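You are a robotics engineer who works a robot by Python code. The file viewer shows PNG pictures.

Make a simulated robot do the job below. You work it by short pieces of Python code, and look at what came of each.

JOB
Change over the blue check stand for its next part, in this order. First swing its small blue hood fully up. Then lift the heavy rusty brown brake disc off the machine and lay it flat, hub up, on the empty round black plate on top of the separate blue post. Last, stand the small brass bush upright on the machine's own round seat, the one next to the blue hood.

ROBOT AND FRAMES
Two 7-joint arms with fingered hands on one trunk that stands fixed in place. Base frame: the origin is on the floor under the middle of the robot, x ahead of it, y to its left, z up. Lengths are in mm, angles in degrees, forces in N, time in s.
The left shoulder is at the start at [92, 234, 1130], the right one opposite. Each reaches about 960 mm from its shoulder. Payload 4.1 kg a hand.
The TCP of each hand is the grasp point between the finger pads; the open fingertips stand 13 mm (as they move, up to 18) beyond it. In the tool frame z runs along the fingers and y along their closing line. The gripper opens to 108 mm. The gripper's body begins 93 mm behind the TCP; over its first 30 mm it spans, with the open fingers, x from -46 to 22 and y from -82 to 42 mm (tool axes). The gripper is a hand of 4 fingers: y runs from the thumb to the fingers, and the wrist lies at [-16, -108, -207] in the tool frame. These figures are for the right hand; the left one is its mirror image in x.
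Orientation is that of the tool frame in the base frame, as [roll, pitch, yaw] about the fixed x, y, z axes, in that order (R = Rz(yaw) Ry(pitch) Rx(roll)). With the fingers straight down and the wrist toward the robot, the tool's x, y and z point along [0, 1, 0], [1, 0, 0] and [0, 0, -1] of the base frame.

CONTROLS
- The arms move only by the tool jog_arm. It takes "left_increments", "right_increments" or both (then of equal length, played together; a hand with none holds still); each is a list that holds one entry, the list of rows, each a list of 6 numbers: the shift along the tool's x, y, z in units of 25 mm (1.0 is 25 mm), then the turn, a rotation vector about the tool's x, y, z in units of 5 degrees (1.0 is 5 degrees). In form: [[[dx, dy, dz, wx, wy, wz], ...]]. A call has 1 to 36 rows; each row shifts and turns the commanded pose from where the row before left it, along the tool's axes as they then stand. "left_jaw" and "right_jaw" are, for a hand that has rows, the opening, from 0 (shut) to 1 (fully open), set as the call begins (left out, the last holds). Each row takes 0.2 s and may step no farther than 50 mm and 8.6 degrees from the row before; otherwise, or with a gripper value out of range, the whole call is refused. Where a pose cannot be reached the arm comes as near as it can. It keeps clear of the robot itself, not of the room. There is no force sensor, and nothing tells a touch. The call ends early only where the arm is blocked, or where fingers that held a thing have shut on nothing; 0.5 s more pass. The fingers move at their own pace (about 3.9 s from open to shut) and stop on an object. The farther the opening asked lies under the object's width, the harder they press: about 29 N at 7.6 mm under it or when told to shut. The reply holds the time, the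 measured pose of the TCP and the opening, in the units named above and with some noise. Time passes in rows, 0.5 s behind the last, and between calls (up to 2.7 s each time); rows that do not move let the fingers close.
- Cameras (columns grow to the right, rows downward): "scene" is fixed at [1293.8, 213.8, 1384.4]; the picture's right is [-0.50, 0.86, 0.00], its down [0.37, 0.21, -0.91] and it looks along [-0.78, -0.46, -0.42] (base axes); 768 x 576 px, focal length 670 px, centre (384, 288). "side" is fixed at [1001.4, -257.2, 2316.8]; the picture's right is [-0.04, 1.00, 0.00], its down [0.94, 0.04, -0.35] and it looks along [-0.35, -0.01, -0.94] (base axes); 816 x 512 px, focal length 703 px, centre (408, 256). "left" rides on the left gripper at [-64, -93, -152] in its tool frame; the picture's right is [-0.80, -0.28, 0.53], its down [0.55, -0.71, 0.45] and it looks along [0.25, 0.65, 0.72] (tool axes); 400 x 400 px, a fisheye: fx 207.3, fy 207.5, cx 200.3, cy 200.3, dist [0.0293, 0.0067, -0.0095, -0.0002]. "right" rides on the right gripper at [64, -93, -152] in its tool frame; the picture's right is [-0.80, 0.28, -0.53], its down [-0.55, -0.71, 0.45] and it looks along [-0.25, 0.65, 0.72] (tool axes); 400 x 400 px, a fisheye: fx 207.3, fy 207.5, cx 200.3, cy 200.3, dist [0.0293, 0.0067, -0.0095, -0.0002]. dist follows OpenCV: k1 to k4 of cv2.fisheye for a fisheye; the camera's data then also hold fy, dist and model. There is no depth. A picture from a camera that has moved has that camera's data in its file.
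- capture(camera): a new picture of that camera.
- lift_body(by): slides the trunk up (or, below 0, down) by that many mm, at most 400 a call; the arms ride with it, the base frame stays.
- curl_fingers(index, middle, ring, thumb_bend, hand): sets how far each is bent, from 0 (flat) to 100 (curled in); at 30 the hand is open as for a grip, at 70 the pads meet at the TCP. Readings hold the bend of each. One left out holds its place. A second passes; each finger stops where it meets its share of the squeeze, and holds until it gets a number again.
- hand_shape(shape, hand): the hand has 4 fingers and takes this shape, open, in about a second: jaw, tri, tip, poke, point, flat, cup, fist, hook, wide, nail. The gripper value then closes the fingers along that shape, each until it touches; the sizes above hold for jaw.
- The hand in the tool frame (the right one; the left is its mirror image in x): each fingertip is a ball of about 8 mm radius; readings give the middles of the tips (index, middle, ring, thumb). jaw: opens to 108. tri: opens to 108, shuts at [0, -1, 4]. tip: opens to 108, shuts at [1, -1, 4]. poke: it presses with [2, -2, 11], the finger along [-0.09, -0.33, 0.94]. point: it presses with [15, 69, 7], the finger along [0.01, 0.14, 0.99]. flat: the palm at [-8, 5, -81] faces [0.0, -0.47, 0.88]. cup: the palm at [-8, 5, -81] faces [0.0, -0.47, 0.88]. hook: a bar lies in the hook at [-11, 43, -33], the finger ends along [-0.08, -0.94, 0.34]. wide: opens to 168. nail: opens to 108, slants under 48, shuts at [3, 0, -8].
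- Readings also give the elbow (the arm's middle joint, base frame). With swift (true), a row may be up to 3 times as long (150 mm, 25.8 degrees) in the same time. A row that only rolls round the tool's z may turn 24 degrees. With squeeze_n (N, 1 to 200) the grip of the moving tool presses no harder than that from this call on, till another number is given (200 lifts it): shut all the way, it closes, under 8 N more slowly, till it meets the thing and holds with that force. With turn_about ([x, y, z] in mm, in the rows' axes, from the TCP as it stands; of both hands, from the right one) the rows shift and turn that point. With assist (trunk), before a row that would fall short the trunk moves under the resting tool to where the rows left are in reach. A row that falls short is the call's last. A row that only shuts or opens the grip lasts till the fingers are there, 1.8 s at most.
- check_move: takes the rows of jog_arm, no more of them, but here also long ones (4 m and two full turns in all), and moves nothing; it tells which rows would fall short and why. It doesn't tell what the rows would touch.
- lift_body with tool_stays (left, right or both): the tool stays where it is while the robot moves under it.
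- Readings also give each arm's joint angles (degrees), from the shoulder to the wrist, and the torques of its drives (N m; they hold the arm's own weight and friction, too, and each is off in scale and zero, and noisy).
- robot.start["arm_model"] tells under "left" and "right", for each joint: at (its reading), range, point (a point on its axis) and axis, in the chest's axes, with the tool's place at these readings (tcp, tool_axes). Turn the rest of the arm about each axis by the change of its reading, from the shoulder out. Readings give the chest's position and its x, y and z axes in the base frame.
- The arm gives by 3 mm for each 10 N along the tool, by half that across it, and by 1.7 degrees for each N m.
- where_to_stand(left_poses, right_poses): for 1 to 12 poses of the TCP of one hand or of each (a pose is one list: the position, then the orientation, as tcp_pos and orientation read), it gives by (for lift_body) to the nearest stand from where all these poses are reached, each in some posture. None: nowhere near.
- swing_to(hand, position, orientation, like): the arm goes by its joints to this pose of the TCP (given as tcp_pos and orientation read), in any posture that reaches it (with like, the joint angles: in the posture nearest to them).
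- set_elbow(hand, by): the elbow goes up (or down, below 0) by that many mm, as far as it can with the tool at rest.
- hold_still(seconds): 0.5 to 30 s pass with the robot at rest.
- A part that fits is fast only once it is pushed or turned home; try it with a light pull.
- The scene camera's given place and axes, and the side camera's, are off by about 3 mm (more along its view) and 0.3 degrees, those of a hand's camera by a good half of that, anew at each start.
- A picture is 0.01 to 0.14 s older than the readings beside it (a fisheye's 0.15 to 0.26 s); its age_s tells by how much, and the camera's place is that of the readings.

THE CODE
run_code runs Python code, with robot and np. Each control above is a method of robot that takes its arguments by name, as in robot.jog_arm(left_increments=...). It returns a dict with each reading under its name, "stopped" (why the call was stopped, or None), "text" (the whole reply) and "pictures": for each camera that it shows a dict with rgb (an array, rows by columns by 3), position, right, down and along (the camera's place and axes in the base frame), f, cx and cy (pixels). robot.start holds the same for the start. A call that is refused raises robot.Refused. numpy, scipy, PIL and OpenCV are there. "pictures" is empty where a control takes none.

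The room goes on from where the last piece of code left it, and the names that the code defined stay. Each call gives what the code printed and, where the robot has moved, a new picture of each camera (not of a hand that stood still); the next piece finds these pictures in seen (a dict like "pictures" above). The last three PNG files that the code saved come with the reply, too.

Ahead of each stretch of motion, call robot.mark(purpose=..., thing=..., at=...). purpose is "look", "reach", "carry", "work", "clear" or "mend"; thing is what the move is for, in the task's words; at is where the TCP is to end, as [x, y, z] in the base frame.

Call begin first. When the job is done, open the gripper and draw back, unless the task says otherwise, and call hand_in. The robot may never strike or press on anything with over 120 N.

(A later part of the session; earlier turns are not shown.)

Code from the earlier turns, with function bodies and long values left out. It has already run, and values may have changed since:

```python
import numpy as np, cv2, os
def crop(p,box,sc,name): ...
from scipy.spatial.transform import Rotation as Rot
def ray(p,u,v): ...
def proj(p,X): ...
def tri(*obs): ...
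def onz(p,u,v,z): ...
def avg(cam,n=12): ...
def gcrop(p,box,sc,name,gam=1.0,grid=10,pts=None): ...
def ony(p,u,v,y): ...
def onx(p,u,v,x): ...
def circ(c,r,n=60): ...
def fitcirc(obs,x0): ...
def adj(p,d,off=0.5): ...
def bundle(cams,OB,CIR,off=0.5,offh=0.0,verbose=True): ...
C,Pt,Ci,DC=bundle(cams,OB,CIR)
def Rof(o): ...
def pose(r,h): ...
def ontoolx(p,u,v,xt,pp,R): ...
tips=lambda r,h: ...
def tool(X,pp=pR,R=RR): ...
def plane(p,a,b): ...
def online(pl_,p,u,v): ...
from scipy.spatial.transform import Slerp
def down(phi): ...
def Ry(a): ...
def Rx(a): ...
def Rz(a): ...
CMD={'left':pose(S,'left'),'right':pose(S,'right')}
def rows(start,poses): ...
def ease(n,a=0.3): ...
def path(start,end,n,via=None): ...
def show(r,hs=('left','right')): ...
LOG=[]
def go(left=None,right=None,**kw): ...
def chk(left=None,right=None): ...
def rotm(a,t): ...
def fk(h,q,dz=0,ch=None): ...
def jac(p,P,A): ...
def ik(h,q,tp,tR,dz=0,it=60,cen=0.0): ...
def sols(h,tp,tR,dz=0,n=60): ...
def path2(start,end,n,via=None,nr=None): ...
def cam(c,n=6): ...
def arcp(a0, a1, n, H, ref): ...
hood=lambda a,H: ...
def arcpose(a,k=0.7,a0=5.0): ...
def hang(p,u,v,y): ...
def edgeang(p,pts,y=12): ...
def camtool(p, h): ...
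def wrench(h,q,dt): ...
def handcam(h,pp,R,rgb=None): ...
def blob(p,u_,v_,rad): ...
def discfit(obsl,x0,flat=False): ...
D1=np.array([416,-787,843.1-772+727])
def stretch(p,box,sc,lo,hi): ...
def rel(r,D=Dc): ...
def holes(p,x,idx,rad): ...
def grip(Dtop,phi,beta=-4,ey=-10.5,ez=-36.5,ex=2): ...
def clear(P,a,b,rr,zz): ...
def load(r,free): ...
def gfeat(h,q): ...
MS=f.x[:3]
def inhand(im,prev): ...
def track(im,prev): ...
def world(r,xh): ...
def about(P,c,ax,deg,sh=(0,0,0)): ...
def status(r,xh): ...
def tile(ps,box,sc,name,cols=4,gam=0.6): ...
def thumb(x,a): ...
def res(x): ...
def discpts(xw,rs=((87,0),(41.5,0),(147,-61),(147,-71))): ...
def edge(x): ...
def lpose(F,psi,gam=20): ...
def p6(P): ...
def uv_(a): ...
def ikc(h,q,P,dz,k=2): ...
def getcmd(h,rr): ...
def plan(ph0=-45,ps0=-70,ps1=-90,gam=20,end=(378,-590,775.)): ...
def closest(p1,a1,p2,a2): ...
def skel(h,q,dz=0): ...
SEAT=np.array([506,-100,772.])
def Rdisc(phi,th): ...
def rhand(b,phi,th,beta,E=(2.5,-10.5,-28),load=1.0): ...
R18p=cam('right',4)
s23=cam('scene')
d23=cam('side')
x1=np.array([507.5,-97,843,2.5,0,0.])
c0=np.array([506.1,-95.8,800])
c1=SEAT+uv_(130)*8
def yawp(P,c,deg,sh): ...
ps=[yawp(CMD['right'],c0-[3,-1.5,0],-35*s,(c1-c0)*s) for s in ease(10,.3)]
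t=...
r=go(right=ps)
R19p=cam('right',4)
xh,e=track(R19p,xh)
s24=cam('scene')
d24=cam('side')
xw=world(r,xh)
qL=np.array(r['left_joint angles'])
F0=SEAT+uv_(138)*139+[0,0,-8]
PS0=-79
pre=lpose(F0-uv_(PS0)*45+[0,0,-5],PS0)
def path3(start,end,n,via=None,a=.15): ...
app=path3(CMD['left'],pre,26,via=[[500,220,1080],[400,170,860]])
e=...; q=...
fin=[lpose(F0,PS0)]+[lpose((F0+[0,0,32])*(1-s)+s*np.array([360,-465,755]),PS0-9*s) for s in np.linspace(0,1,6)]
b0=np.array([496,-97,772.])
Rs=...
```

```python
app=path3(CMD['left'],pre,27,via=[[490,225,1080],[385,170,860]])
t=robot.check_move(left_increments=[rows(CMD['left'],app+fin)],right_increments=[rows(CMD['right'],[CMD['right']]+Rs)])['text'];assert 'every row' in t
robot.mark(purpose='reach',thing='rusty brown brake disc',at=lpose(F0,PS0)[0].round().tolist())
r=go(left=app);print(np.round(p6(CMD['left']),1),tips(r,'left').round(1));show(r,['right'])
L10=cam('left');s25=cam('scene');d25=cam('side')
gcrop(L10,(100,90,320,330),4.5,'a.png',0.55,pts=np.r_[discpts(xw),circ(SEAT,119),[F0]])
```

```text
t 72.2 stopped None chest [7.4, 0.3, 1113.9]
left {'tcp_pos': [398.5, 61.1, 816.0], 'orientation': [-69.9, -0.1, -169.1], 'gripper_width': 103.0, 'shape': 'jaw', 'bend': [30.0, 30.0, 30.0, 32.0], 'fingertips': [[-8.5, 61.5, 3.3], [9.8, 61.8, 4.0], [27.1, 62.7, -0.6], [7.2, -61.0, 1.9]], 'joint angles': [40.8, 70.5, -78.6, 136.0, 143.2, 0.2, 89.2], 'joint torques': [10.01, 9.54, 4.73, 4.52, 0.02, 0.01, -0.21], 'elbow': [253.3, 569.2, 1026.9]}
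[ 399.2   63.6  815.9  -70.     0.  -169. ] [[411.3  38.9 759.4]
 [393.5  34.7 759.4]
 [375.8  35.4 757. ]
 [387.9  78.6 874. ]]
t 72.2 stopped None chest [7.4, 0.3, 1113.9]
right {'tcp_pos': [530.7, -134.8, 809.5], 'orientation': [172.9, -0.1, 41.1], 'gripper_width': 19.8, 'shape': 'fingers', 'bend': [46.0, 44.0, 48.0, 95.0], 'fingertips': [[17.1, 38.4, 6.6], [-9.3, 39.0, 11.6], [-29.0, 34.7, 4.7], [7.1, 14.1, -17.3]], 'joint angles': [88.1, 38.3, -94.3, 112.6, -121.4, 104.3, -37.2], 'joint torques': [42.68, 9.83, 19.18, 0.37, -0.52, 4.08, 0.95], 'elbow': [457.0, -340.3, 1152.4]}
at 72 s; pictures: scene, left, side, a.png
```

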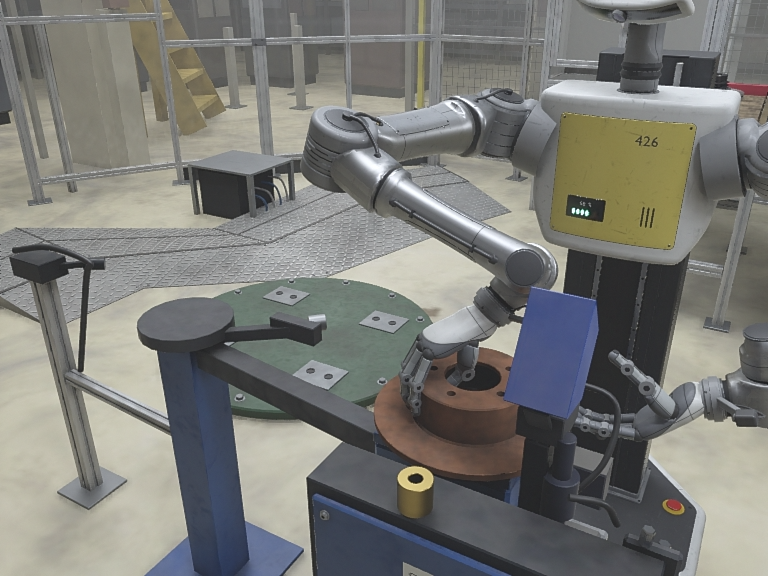

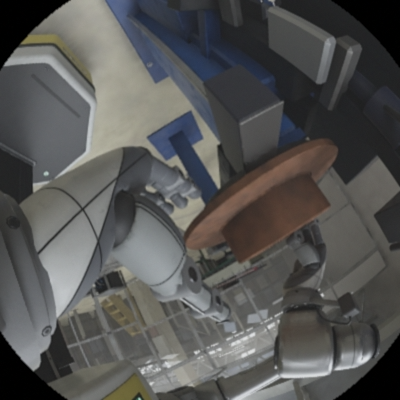

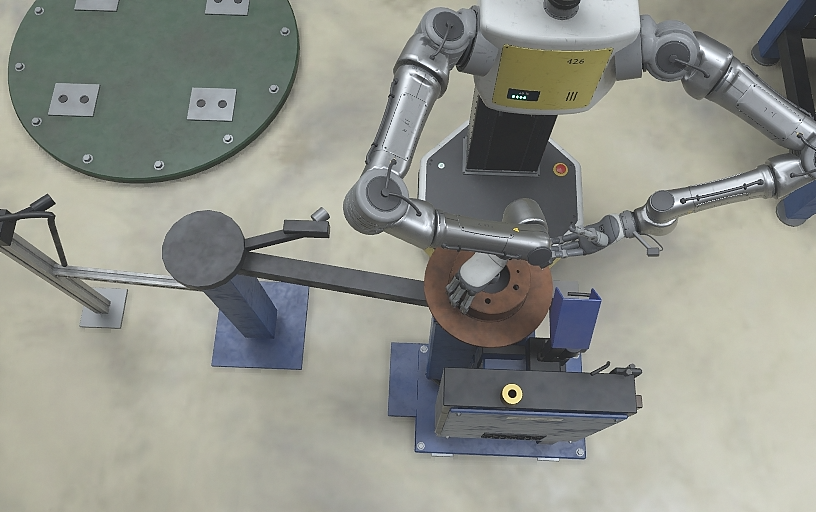

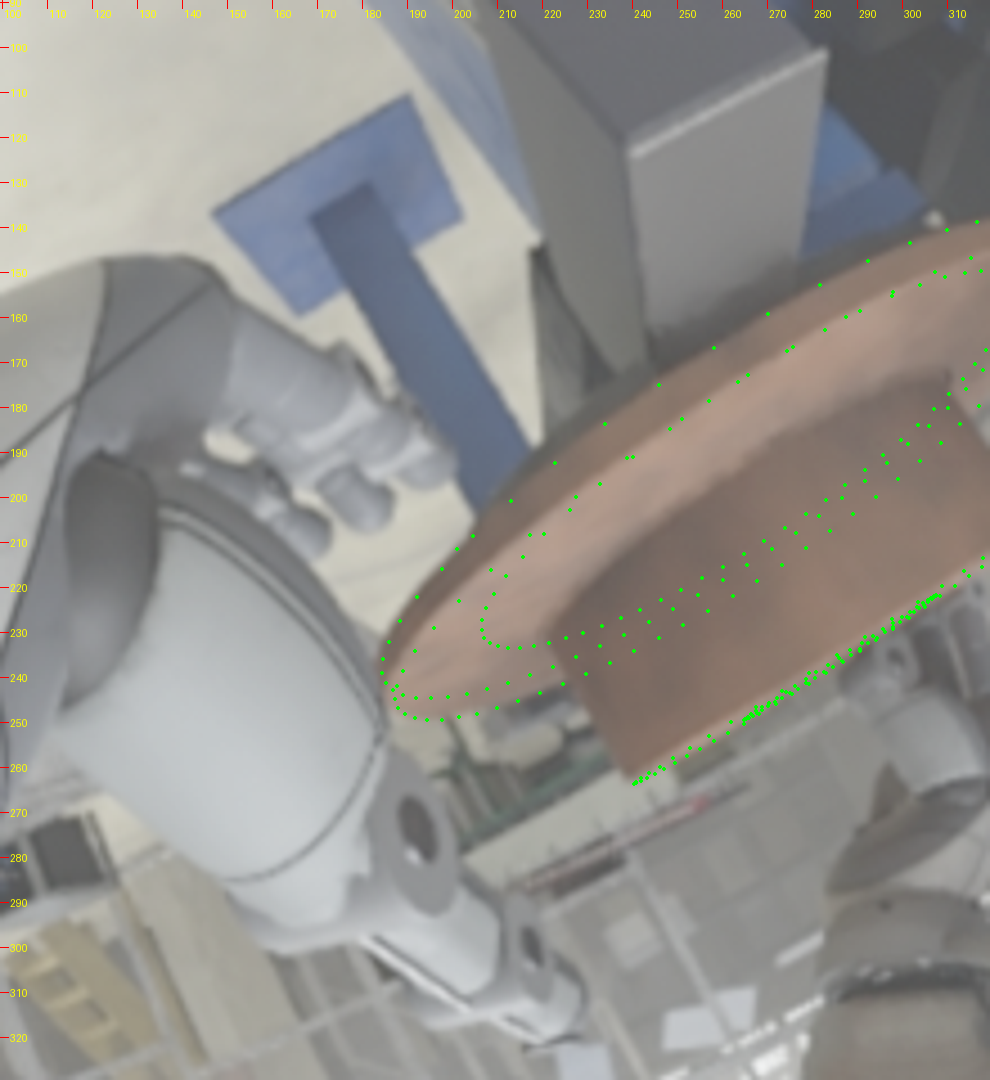

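```python
freeL=np.array(r['left_joint torques'])-gfeat('left',r['left_joint angles'])@MS
Fc=F0+[0.7,2.3,0]
robot.mark(purpose='reach',thing='rusty brown brake disc',at=lpose(Fc,PS0)[0].round().tolist())
r=go(left=path(CMD['left'],lpose(Fc+[0,0,2],PS0),7,via=[lpose(Fc+[0,0,-7],PS0)[0],lpose(Fc+[0,0,-6],PS0)[0]]));print(tips(r,'left').round(1))
def lload(r):
    q=r['left_joint angles'];dt=np.array(r['left_joint torques'])-gfeat('left',q)@MS-freeL
    p,R,P,A=fk('left',q);J=np.cross(A,p+R@[5,55,4]-P)/1000;w=np.array([1,1,1,1,3,3,3.])
    return np.linalg.lstsq(J*w[:,None],dt*w,rcond=None)[0].round(1)
print('left load',lload(r))
assert not r['stopped'] and np.linalg.norm(lload(r)[:2])<10
robot.mark(purpose='carry',thing='rusty brown brake disc',at=grip(D1,-82)[0].round().tolist())
upv=np.array([0,0,15.])
r=go(left=path(CMD['left'],(CMD['left'][0]+upv+[0,0,2],CMD['left'][1]),5),right=path(CMD['right'],(CMD['right'][0]+upv,CMD['right'][1]),5))
print(np.round(p6(CMD['left']),1),np.round(p6(CMD['right']),1),'left load',lload(r))
R20p=cam('right',4);xh,e=track(R20p,xh);status(r,xh);print(edge(xh),e);xw=world(r,xh)
def ltips(r,xw):
    Rd=Rot.from_euler('zyx',xw[3:],degrees=True).as_matrix();t=tips(r,'left')[:3];d=(t-xw[:3])@Rd;b=xw[:3]+Rd@[0,0,-71]
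    print('left tips r,az,z',np.c_[np.hypot(d[:,0],d[:,1]),np.degrees(np.arctan2(t[:,1]-b[1],t[:,0]-b[0])),d[:,2]+71].round(1).tolist(),t.round().tolist())
ltips(r,xw)
L11=cam('left');s26=cam('scene')
gcrop(L11,(100,90,340,330),4.2,'a.png',0.55,pts=discpts(xw))
```

```text
t 74.0 stopped None chest [7.5, 0.1, 1114.0]
left {'tcp_pos': [408.2, 21.9, 823.1], 'orientation': [-69.9, -0.1, -169.0], 'gripper_width': 103.0, 'shape': 'jaw', 'bend': [30.0, 30.0, 30.0, 32.0], 'fingertips': [[-8.5, 61.5, 3.3], [9.8, 61.8, 4.0], [27.1, 62.7, -0.6], [7.2, -61.0, 1.9]], 'joint angles': [51.1, 64.5, -87.1, 135.8, 147.2, 8.1, 88.9], 'joint torques': [10.76, 8.1, 5.38, 4.01, -0.08, -0.11, -0.22], 'elbow': [306.8, 538.8, 1029.2]}
[[421.1  -0.3 766.5]
 [403.3  -4.5 766.5]
 [385.5  -3.9 764.1]
 [397.6  39.4 881.1]]
left load [-0.3  0.5 -0.5]
t 75.5 stopped None chest [7.9, -0.1, 1113.8]
left {'tcp_pos': [408.8, 24.5, 836.7], 'orientation': [-70.4, 0.0, -169.0], 'gripper_width': 104.2, 'shape': 'jaw', 'bend': [28.0, 28.0, 30.0, 32.0], 'fingertips': [[-9.0, 64.8, 1.9], [9.5, 64.6, 3.9], [28.1, 62.5, 0.1], [7.2, -61.0, 1.9]], 'joint angles': [55.2, 65.8, -89.9, 138.1, 146.3, 10.2, 91.7], 'joint torques': [15.58, 5.63, 11.48, 8.92, -0.81, 0.11, -0.44], 'elbow': [313.1, 537.6, 1051.7]}
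right {'tcp_pos': [531.3, -135.1, 809.5], 'orientation': [173.2, 0.2, 40.6], 'gripper_width': 19.4, 'shape': 'fingers', 'bend': [46.0, 45.0, 49.0, 94.0], 'fingertips': [[16.5, 37.5, 4.9], [-8.3, 38.8, 10.9], [-29.5, 33.4, 5.5], [6.7, 13.8, -18.5]], 'joint angles': [91.3, 38.0, -97.6, 112.3, -118.7, 101.5, -35.8], 'joint torques': [47.23, 12.13, 19.48, -1.85, -1.51, 4.11, 0.95], 'elbow': [459.5, -335.2, 1169.8]}
[ 408.5   21.7  839.9  -70.     0.  -169. ] [ 529.  -134.5  823.   174.5   -0.    40. ] left load [-0.3 -2.5 13.9]
inhand [ 510.5 -109.8  835.5    7.8    2.6    0.1] world [497.5 -96.9 842.7 -26.6   0.4  -0.7] tilt 0.8 bottom centre [497.  -97.8 771.7] gap seat -2.0 gap plate 52.2
   dt [23.8   6.78 12.3  -2.12 -1.54  3.13  0.77] ratio [ 59.2  56.1  47.7 324.8 322.4  51.5  74.6]
(array([  1. ,  -6.3, -27.8]), array([0.6, 6.5])) 0.58
left tips r,az,z [[125.6, 126.6, 5.3], [133.1, 134.1, 6.0], [147.5, 139.3, 6.5]] [[422.0, 3.0, 776.0], [404.0, -2.0, 777.0], [385.0, -2.0, 778.0]]
at 75 s; pictures: scene, left, side, a.png
```

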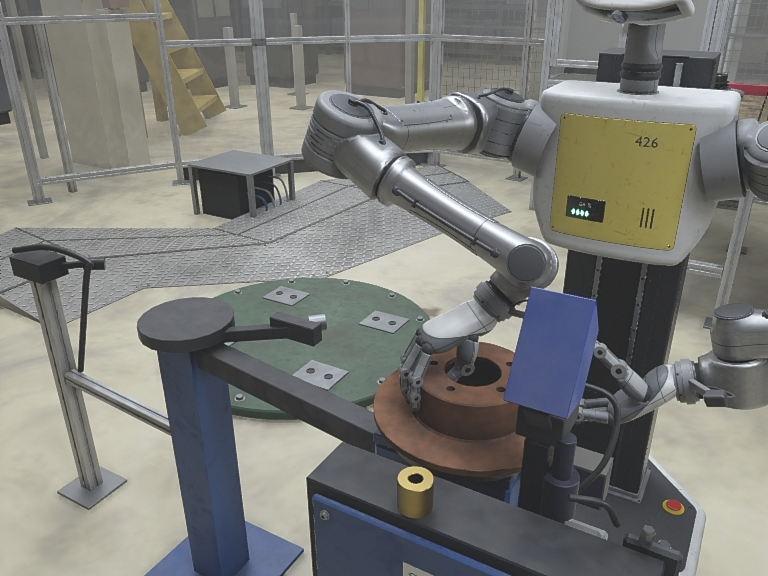

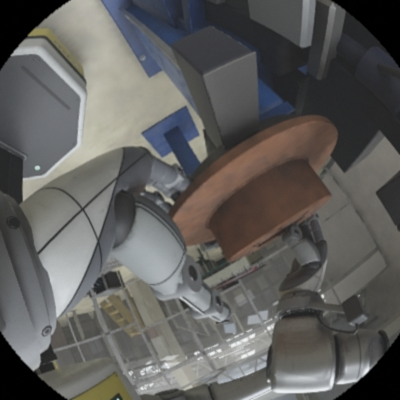

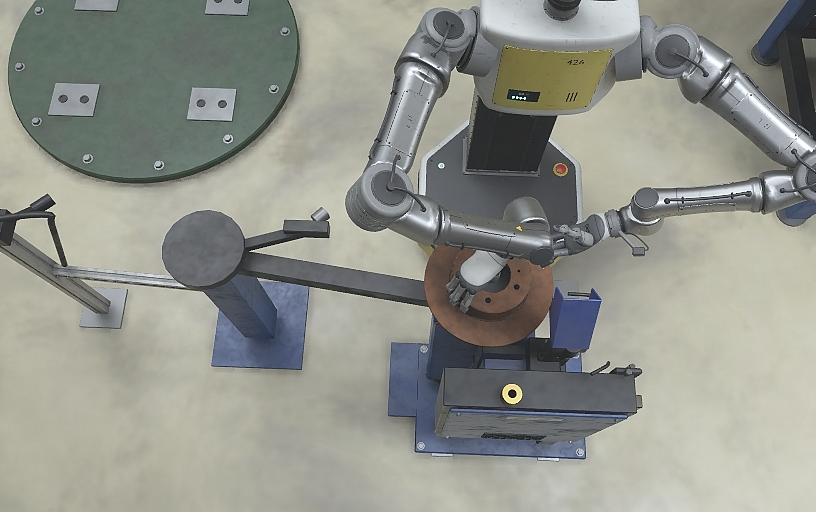

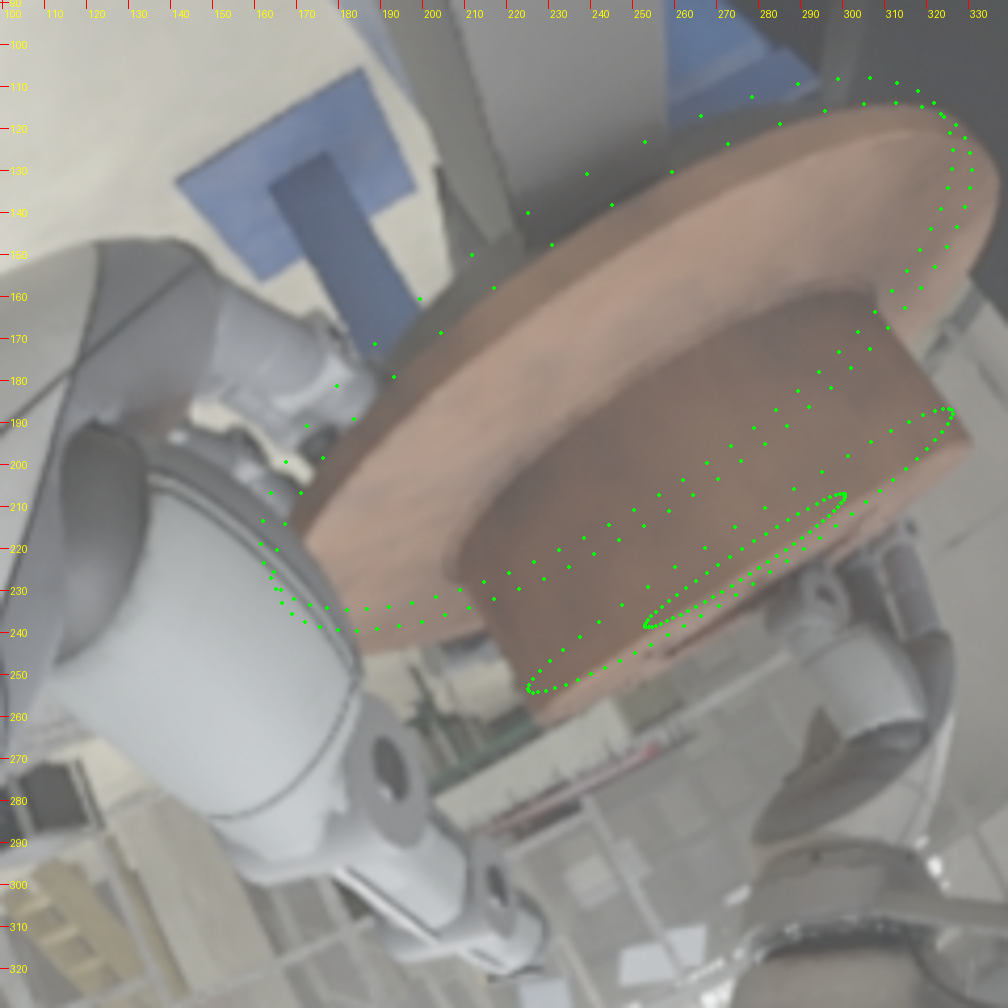

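```python
def fkr(rr,h):return fk(h,rr[h+'_joint angles'],0,(np.array(rr['chest position']),np.array(rr['chest axes']).T))
for rr in LOG[-6:]:print(rr['time_s'],rr['right_tcp_pos'],fkr(rr,'right')[0].round(1),rr['left_tcp_pos'],fkr(rr,'left')[0].round(1))
print(camtool(R20p,'right')[0],list(r['pictures']),camtool(r['pictures']['right'],'right')[0] if 'right' in r['pictures'] else None)
print(r['text'])
x1=xw+[-1,0,13,0,0,0];d26=cam('side')
print(discfit(holes(s26,x1,[0,1],6)+holes(d26,x1,[0,4],4.5),x1))
gcrop(s26,(355,280,545,500),5,'a.png',0.5,pts=discpts(x1))
gcrop(R20p,(0,0,400,400),2.5,'b.png',0.6,grid=20,pts=[Pt['bushtop'],Pt['cab1'],Pt['cab2']])
```

```text
58.4 [550.5, -118.9, 869.2] [ 547.3 -118.7  872.3] [609.8, 221.9, 1147.8] [ 605.   221.8 1149.7]
62.9 [556.1, -113.6, 808.0] [ 553.3 -112.3  810. ] [608.3, 222.2, 1147.7] [ 605.4  223.3 1150.3]
65.8 [531.1, -134.7, 809.5] [ 527.5 -133.8  809.1] [608.5, 220.5, 1147.5] [ 604.3  223.6 1149.1]
72.2 [530.7, -134.8, 809.5] [ 527.5 -134.5  810.4] [398.5, 61.1, 816.0] [396.1  63.8 817.3]
74.0 [530.8, -134.8, 809.7] [ 526.5 -134.5  810.4] [408.2, 21.9, 823.1] [405.1  22.6 824.6]
75.5 [531.3, -135.1, 809.5] [ 527.7 -135.7  813.5] [408.8, 24.5, 836.7] [405.8  24.5 838.9]
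[ 533.36842205 -134.17588872  810.28498111] [] None
time_s: 75.5
left_tcp_pos: [408.8, 24.5, 836.7]
left_orientation: [-70.4, 0.0, -169.0]
left_gripper_width: 104.2
left_shape: jaw
left_bend: [28.0, 28.0, 30.0, 32.0]
left_fingertips: [[-9.0, 64.8, 1.9], [9.5, 64.6, 3.9], [28.1, 62.5, 0.1], [7.2, -61.0, 1.9]]
left_joint angles: [55.2, 65.8, -89.9, 138.1, 146.3, 10.2, 91.7]
left_joint torques: [15.58, 5.63, 11.48, 8.92, -0.81, 0.11, -0.44]
left_elbow: [313.1, 537.6, 1051.7]
right_tcp_pos: [531.3, -135.1, 809.5]
right_orientation: [173.2, 0.2, 40.6]
right_gripper_width: 19.4
right_shape: fingers
right_bend: [46.0, 45.0, 49.0, 94.0]
right_fingertips: [[16.5, 37.5, 4.9], [-8.3, 38.8, 10.9], [-29.5, 33.4, 5.5], [6.7, 13.8, -18.5]]
right_joint angles: [91.3, 38.0, -97.6, 112.3, -118.7, 101.5, -35.8]
right_joint torques: [47.23, 12.13, 19.48, -1.85, -1.51, 4.11, 0.95]
right_elbow: [459.5, -335.2, 1169.8]
left joints allow a turn about the tool's z of: [360.0, -100.0]
right joints allow a turn about the tool's z of: [240.0, -170.0]
trunk travel left (down, up): [-621.0, 319.0]
chest position: [7.9, -0.1, 1113.8]
chest axes: [[1.0, 0.0001, -0.0082], [-0.0001, 1.0, -0.0001], [0.0082, 0.0001, 1.0]]
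(array([ 500.6, -101.3,  857.9,  -20.4,    3.7,   -4.3]), np.float64(1.43))
at 75 s; pictures: a.png, b.png
```

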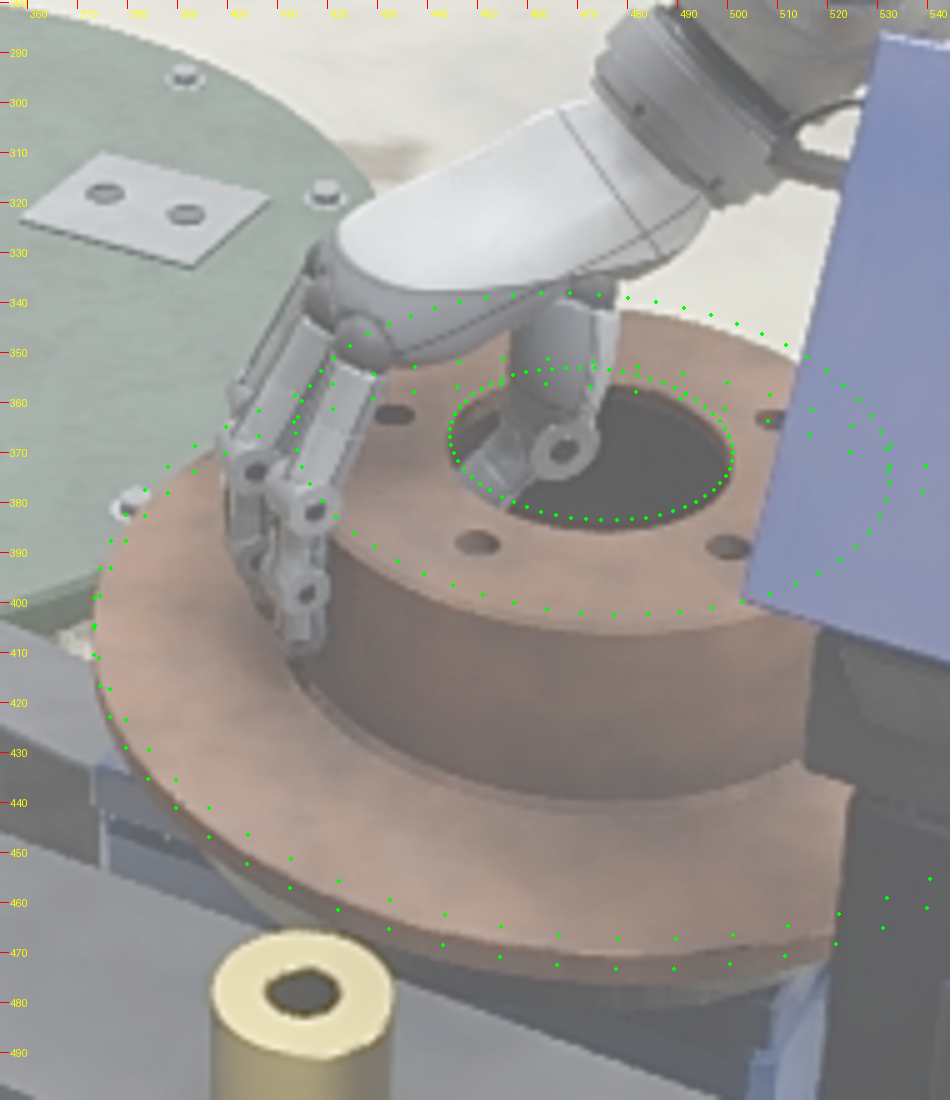

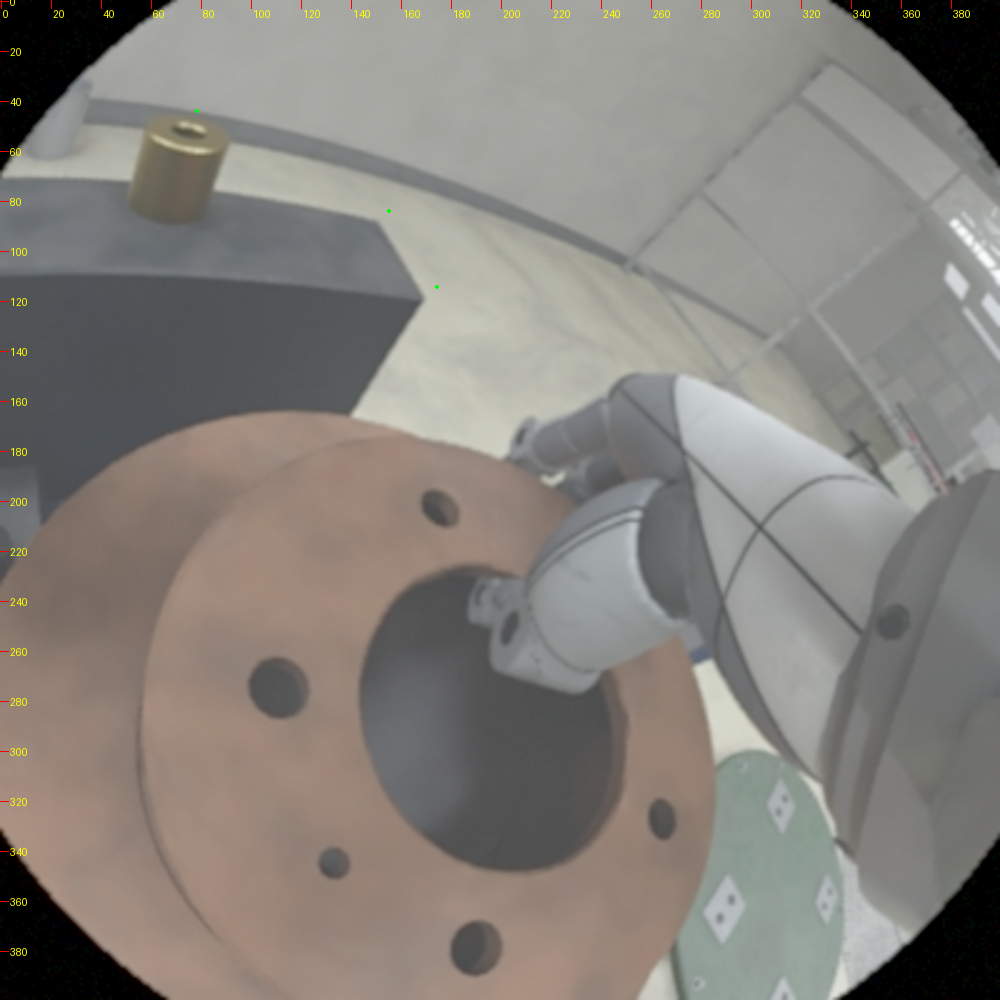

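```python
R21p=cam('right',2);s27=cam('scene',3);print(camtool(R21p,'right')[0],R21p['age_s'],s27['age_s'])
gcrop(s27,(355,280,545,500),5,'a.png',0.5,pts=discpts(x1))
r=robot.hold_still(seconds=0.5);show(r);LOG.append(r);print('left load',lload(r))
R22p=cam('right',3);xh,e=track(R22p,xh);status(r,xh);print(edge(xh),e);xw=world(r,xh);ltips(r,xw)
s28=cam('scene',3);L12=cam('left',3)
gcrop(s28,(355,280,545,500),5,'b.png',0.5,pts=discpts(xw))
gcrop(L12,(100,90,340,330),4.2,'c.png',0.55,pts=discpts(xw))
```

```text
[ 533.36842205 -134.17588872  810.28498111] 0.193 0.079
t 76.0 stopped None chest [8.1, -0.4, 1113.8]
left {'tcp_pos': [410.1, 22.0, 835.6], 'orientation': [-70.5, 0.1, -169.1], 'gripper_width': 103.2, 'shape': 'jaw', 'bend': [30.0, 29.0, 30.0, 32.0], 'fingertips': [[-9.7, 62.6, 2.8], [9.5, 64.0, 3.9], [28.0, 61.6, 0.3], [7.2, -61.0, 1.9]], 'joint angles': [55.4, 65.7, -90.1, 138.1, 146.4, 10.3, 91.6], 'joint torques': [14.46, 5.37, 9.49, 8.45, -0.59, -0.21, -0.4], 'elbow': [316.3, 539.5, 1050.1]}
right {'tcp_pos': [531.6, -135.2, 809.9], 'orientation': [173.2, 0.0, 40.7], 'gripper_width': 19.7, 'shape': 'fingers', 'bend': [46.0, 45.0, 49.0, 94.0], 'fingertips': [[16.5, 37.5, 4.9], [-8.3, 38.8, 10.9], [-29.5, 33.4, 5.5], [6.7, 13.8, -18.5]], 'joint angles': [91.3, 38.2, -97.6, 112.4, -118.7, 101.3, -35.8], 'joint torques': [42.34, 10.85, 18.62, -1.39, -0.88, 4.04, 0.85], 'elbow': [459.8, -332.8, 1169.3]}
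left load [-1.3 -2.9 10.1]
inhand [ 511.5 -110.3  838.5    8.1    4.9    1. ] world [498.1 -98.  846.1 -26.2   1.7   1.5] tilt 2.3 bottom centre [496.  -96.1 775.2] gap seat -2.0 gap plate 28.7
   dt [18.92  5.51 11.44 -1.66 -0.9   3.06  0.67] ratio [ 47.1  45.6  44.1 266.5 223.7  51.8  64.6]
(array([  1.1,  -5.5, -29. ]), array([0.3, 9. ])) 0.59
left tips r,az,z [[120.6, 126.5, -2.3], [128.8, 134.6, -3.7], [143.1, 139.8, -3.2]] [[424.0, 1.0, 778.0], [406.0, -4.0, 777.0], [387.0, -4.0, 778.0]]
at 76 s; pictures: scene, side, a.png, b.png, c.png
```

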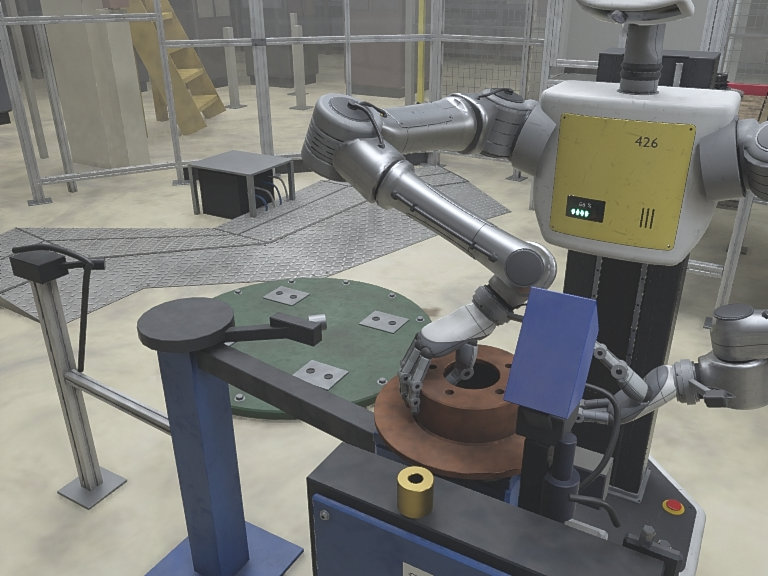

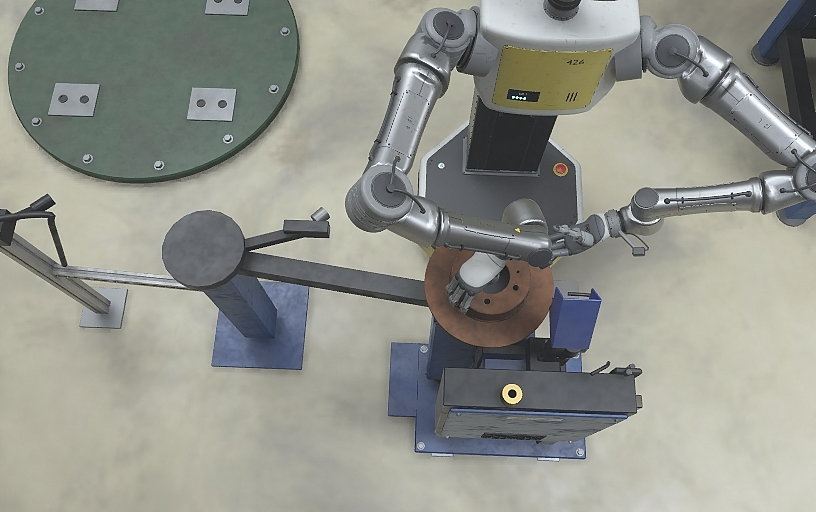

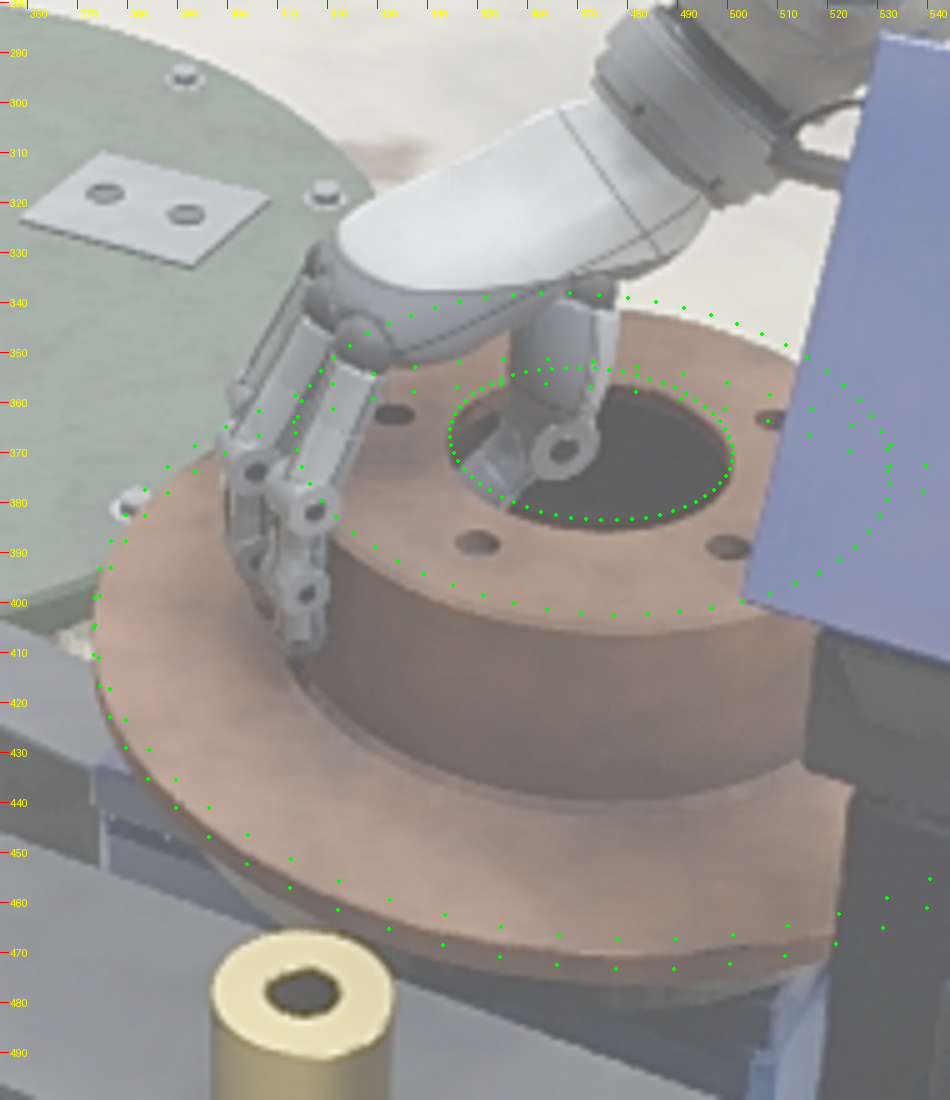

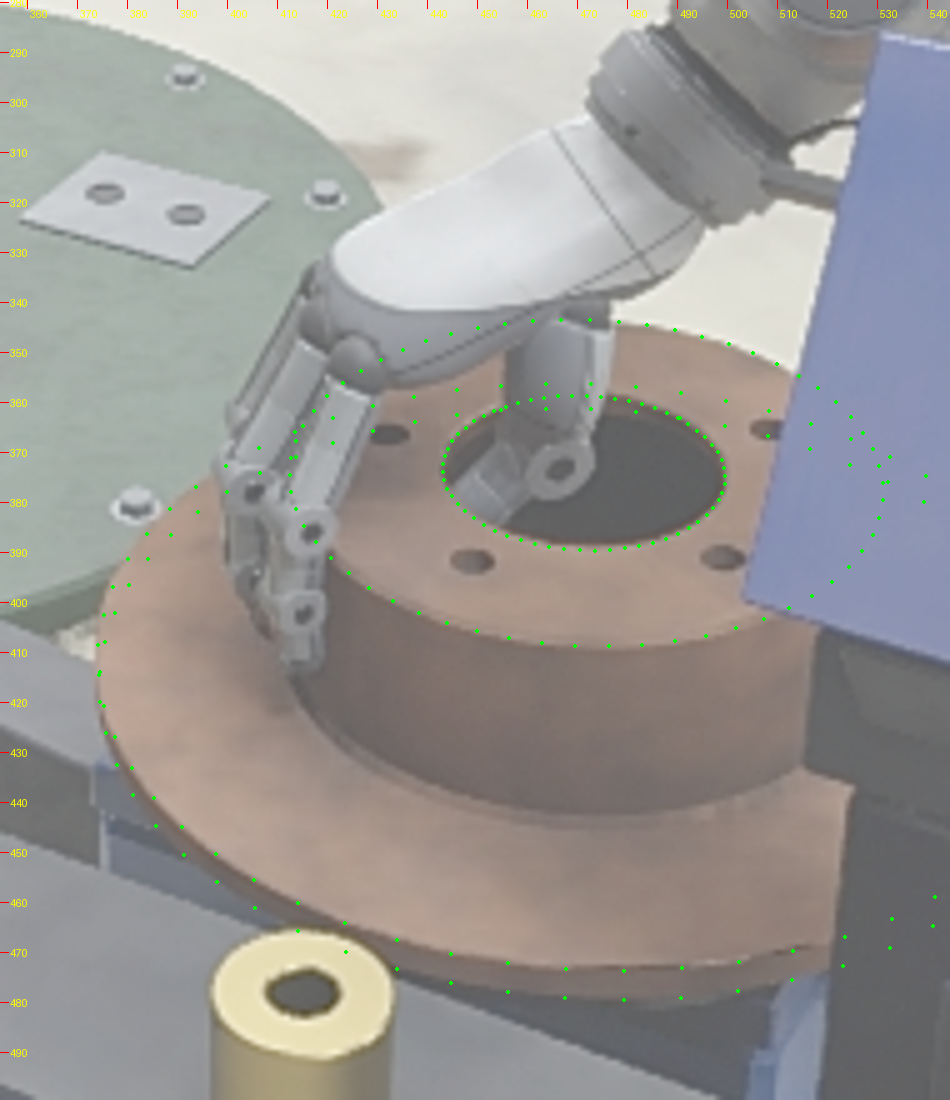

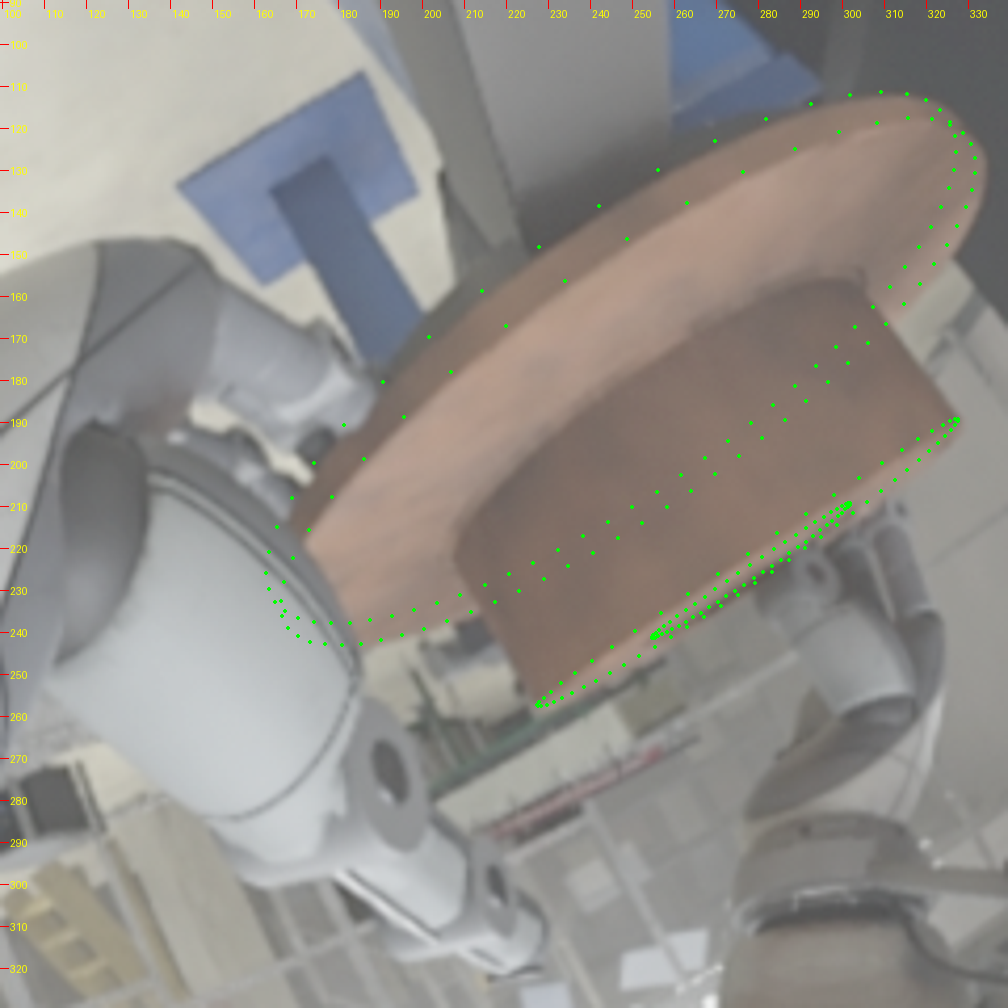

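```python
print(CMD)
ps=cam('scene',4); pd=cam('side',4)
from PIL import Image
Image.fromarray(ps['rgb'].astype(np.uint8)).save('a.png')
Image.fromarray(pd['rgb'].astype(np.uint8)).save('b.png')
```

```text
{'left': (array([408.45578164,  21.72260426, 839.89286192]), array([[-0.98162718,  0.06526052,  0.1793018 ],
       [-0.190809  , -0.33573627, -0.92242782],
       [-0.        , -0.93969262,  0.34202014]])), 'right': (array([ 529.01015775, -134.53850383,  823.0463468 ]), array([[ 0.76604444,  0.63982834,  0.06160846],
       [ 0.64278761, -0.76251773, -0.07342211],
       [ 0.        ,  0.09584575, -0.9953962 ]]))}
at 76 s; pictures: a.png, b.png
```

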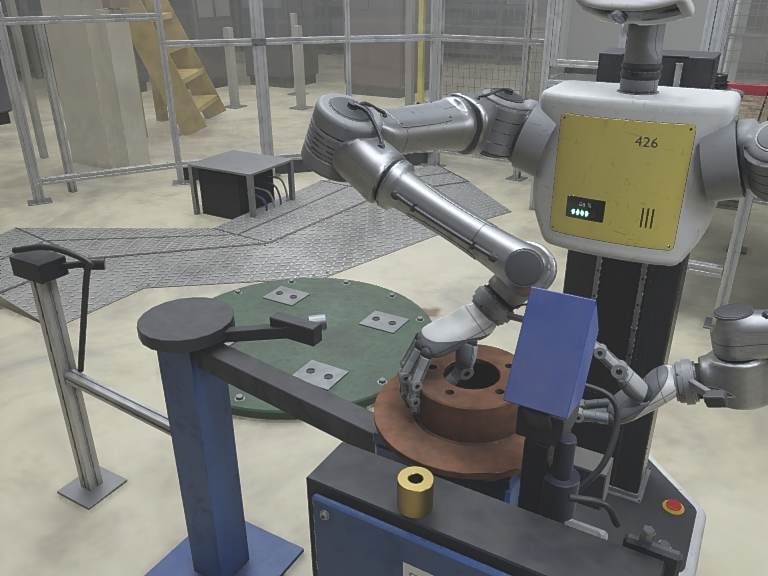

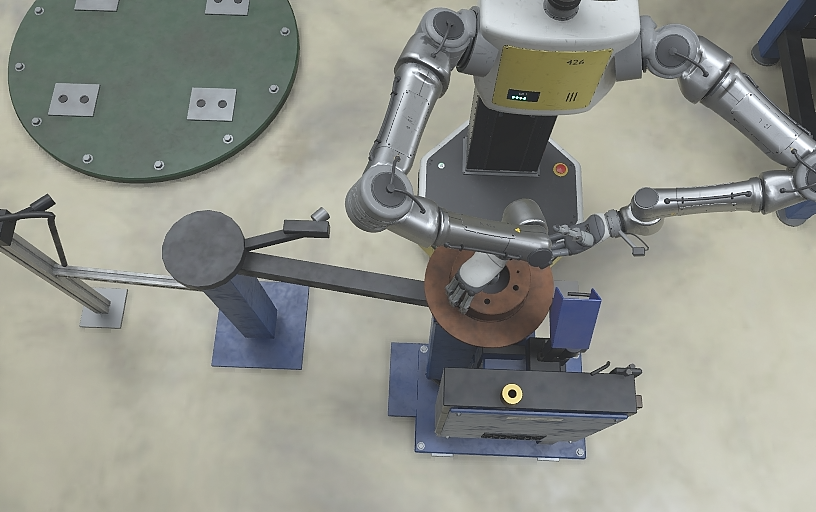

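```python
r=LOG[-1]
print(r.keys())
b0=np.array([496.,-96,775])
F0=CMD['left'][0]+CMD['left'][1]@[10,62,4.]
print(F0)
c=robot.check_move(left_increments=[rows(CMD['left'],[lpose(F0+[-10,-10,45],-79),lpose([365,-240,825],-83),lpose([360,-465,790],-88)])],
   right_increments=[rows(CMD['right'],[yawp(CMD['right'],b0,0,[-10,-10,60]),yawp(CMD['right'],b0,-18,[-70,-260,60]),yawp(CMD['right'],b0,-37,[-118,-499,25])])])
print(c['text'])
```

```text
dict_keys(['stopped', 'text', 'time_s', 'left_tcp_pos', 'left_orientation', 'left_gripper_width', 'left_shape', 'left_bend', 'left_fingertips', 'left_joint angles', 'left_joint torques', 'left_elbow', 'right_tcp_pos', 'right_orientation', 'right_gripper_width', 'right_shape', 'right_bend', 'right_fingertips', 'right_joint angles', 'right_joint torques', 'right_elbow', 'trunk travel left (down, up)', 'chest position', 'chest axes', 'pictures'])
[403.40286926  -4.69084572 783.        ]
every row is in reach
left fingertips at the last pose, as now bent (base frame): [[378.0, -464.0, 789.0], [359.0, -466.0, 788.0], [341.0, -462.0, 789.0], [361.0, -421.0, 905.0]]
right fingertips at the last pose, as now bent (base frame): [[400.0, -682.0, 846.0], [374.0, -685.0, 841.0], [354.0, -681.0, 846.0], [389.0, -658.0, 867.0]]
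at 76 s; pictures: scene, side
```

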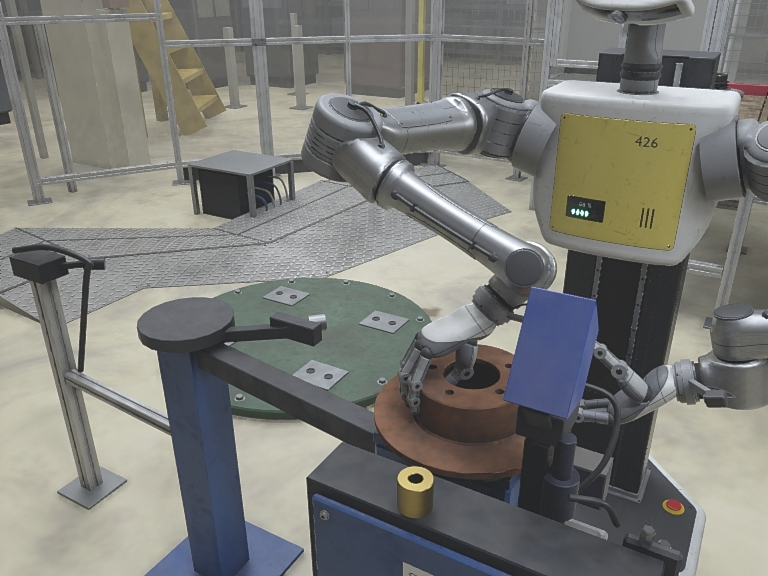

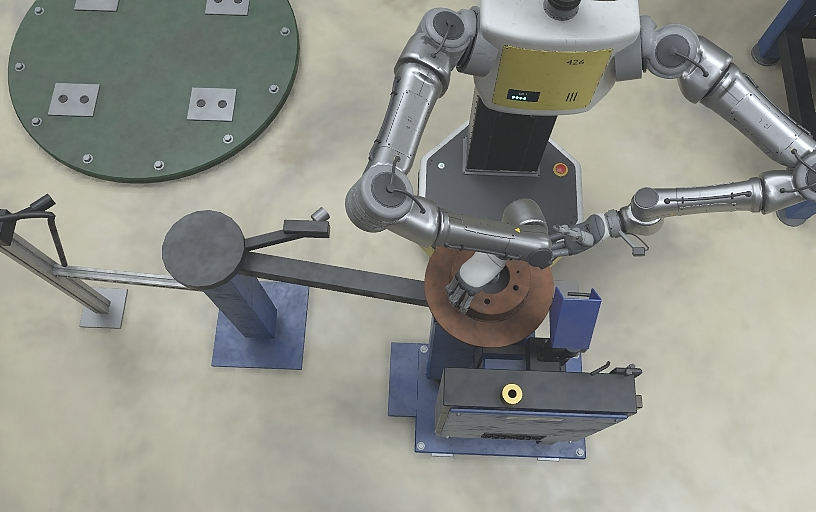

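```python
xh=np.array([511.5,-110.3,838.5,8.1,4.9,1.0])
R0=CMD['right'];L0=CMD['left']
eR=(R0[0]+[-12,-8,60],R0[1]);eL=(L0[0]+[-12,-8,44],L0[1])
robot.mark(purpose='carry',thing='brake disc',at=[float(v) for v in eR[0]])
n=9
r=go(left=path(L0,eL,n,via=[L0[0]+[0,0,8],L0[0]+[0,0,36]]),right=path(R0,eR,n,via=[R0[0]+[0,0,22],R0[0]+[0,0,52]]))
xh,e=track(cam('right',3),xh);print(e)
status(r,xh);xw=world(r,xh);ltips(r,xw);print(lload(r),edge(xh))
ps=cam('scene',4); pd=cam('side',4)
gcrop(ps,(340,270,720,520),2.6,'a.png',.8,20,discpts(xw))
gcrop(pd,(390,180,670,380),3.4,'b.png',.8,20,discpts(xw))
```

```text
t 78.3 stopped None chest [8.8, 0.8, 1114.3]
left {'tcp_pos': [399.1, 14.3, 880.5], 'orientation': [-70.3, 0.0, -169.0], 'gripper_width': 103.3, 'shape': 'jaw', 'bend': [32.0, 31.0, 30.0, 32.0], 'fingertips': [[-9.0, 59.1, 3.8], [9.1, 61.1, 4.1], [28.7, 63.1, 1.1], [7.2, -61.0, 1.9]], 'joint angles': [63.8, 67.0, -93.4, 144.1, 152.8, 15.4, 91.1], 'joint torques': [12.88, 5.08, 8.23, 6.42, -0.73, -0.57, -0.38], 'elbow': [332.5, 530.8, 1088.3]}
right {'tcp_pos': [518.5, -144.2, 868.4], 'orientation': [172.7, 0.4, 40.6], 'gripper_width': 20.1, 'shape': 'fingers', 'bend': [46.0, 45.0, 49.0, 92.0], 'fingertips': [[16.5, 37.5, 4.9], [-8.3, 38.8, 10.9], [-29.5, 33.4, 5.5], [6.2, 11.7, -16.0]], 'joint angles': [99.1, 41.6, -98.3, 117.4, -111.9, 101.4, -35.1], 'joint torques': [45.08, 12.44, 19.7, -3.54, -1.23, 5.02, 1.07], 'elbow': [449.8, -341.8, 1227.9]}
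0.6
inhand [ 510.4 -109.8  835.3    7.7    2.9    1. ] world [ 484.5 -105.7  900.9  -26.7   -0.    -0.3] tilt 0.3 bottom centre [ 484.5 -106.1  829.9] gap seat 57.2 gap plate 105.9
   dt [22.26  7.48 12.73 -3.26 -1.26  4.02  0.89] ratio [ 57.2  56.5  51.2  94.3 230.1  64.9  81.6]
left tips r,az,z [[122.5, 126.1, -3.2], [130.4, 133.5, -5.0], [143.6, 139.6, -7.9]] [[412.0, -7.0, 826.0], [395.0, -11.0, 824.0], [375.0, -13.0, 821.0]]
[-1.8 -2.7  6.3] (array([  1. ,  -6.5, -27.2]), array([-0.2,  7.1]))
at 78 s; pictures: scene, right, left, side, a.png, b.png
```

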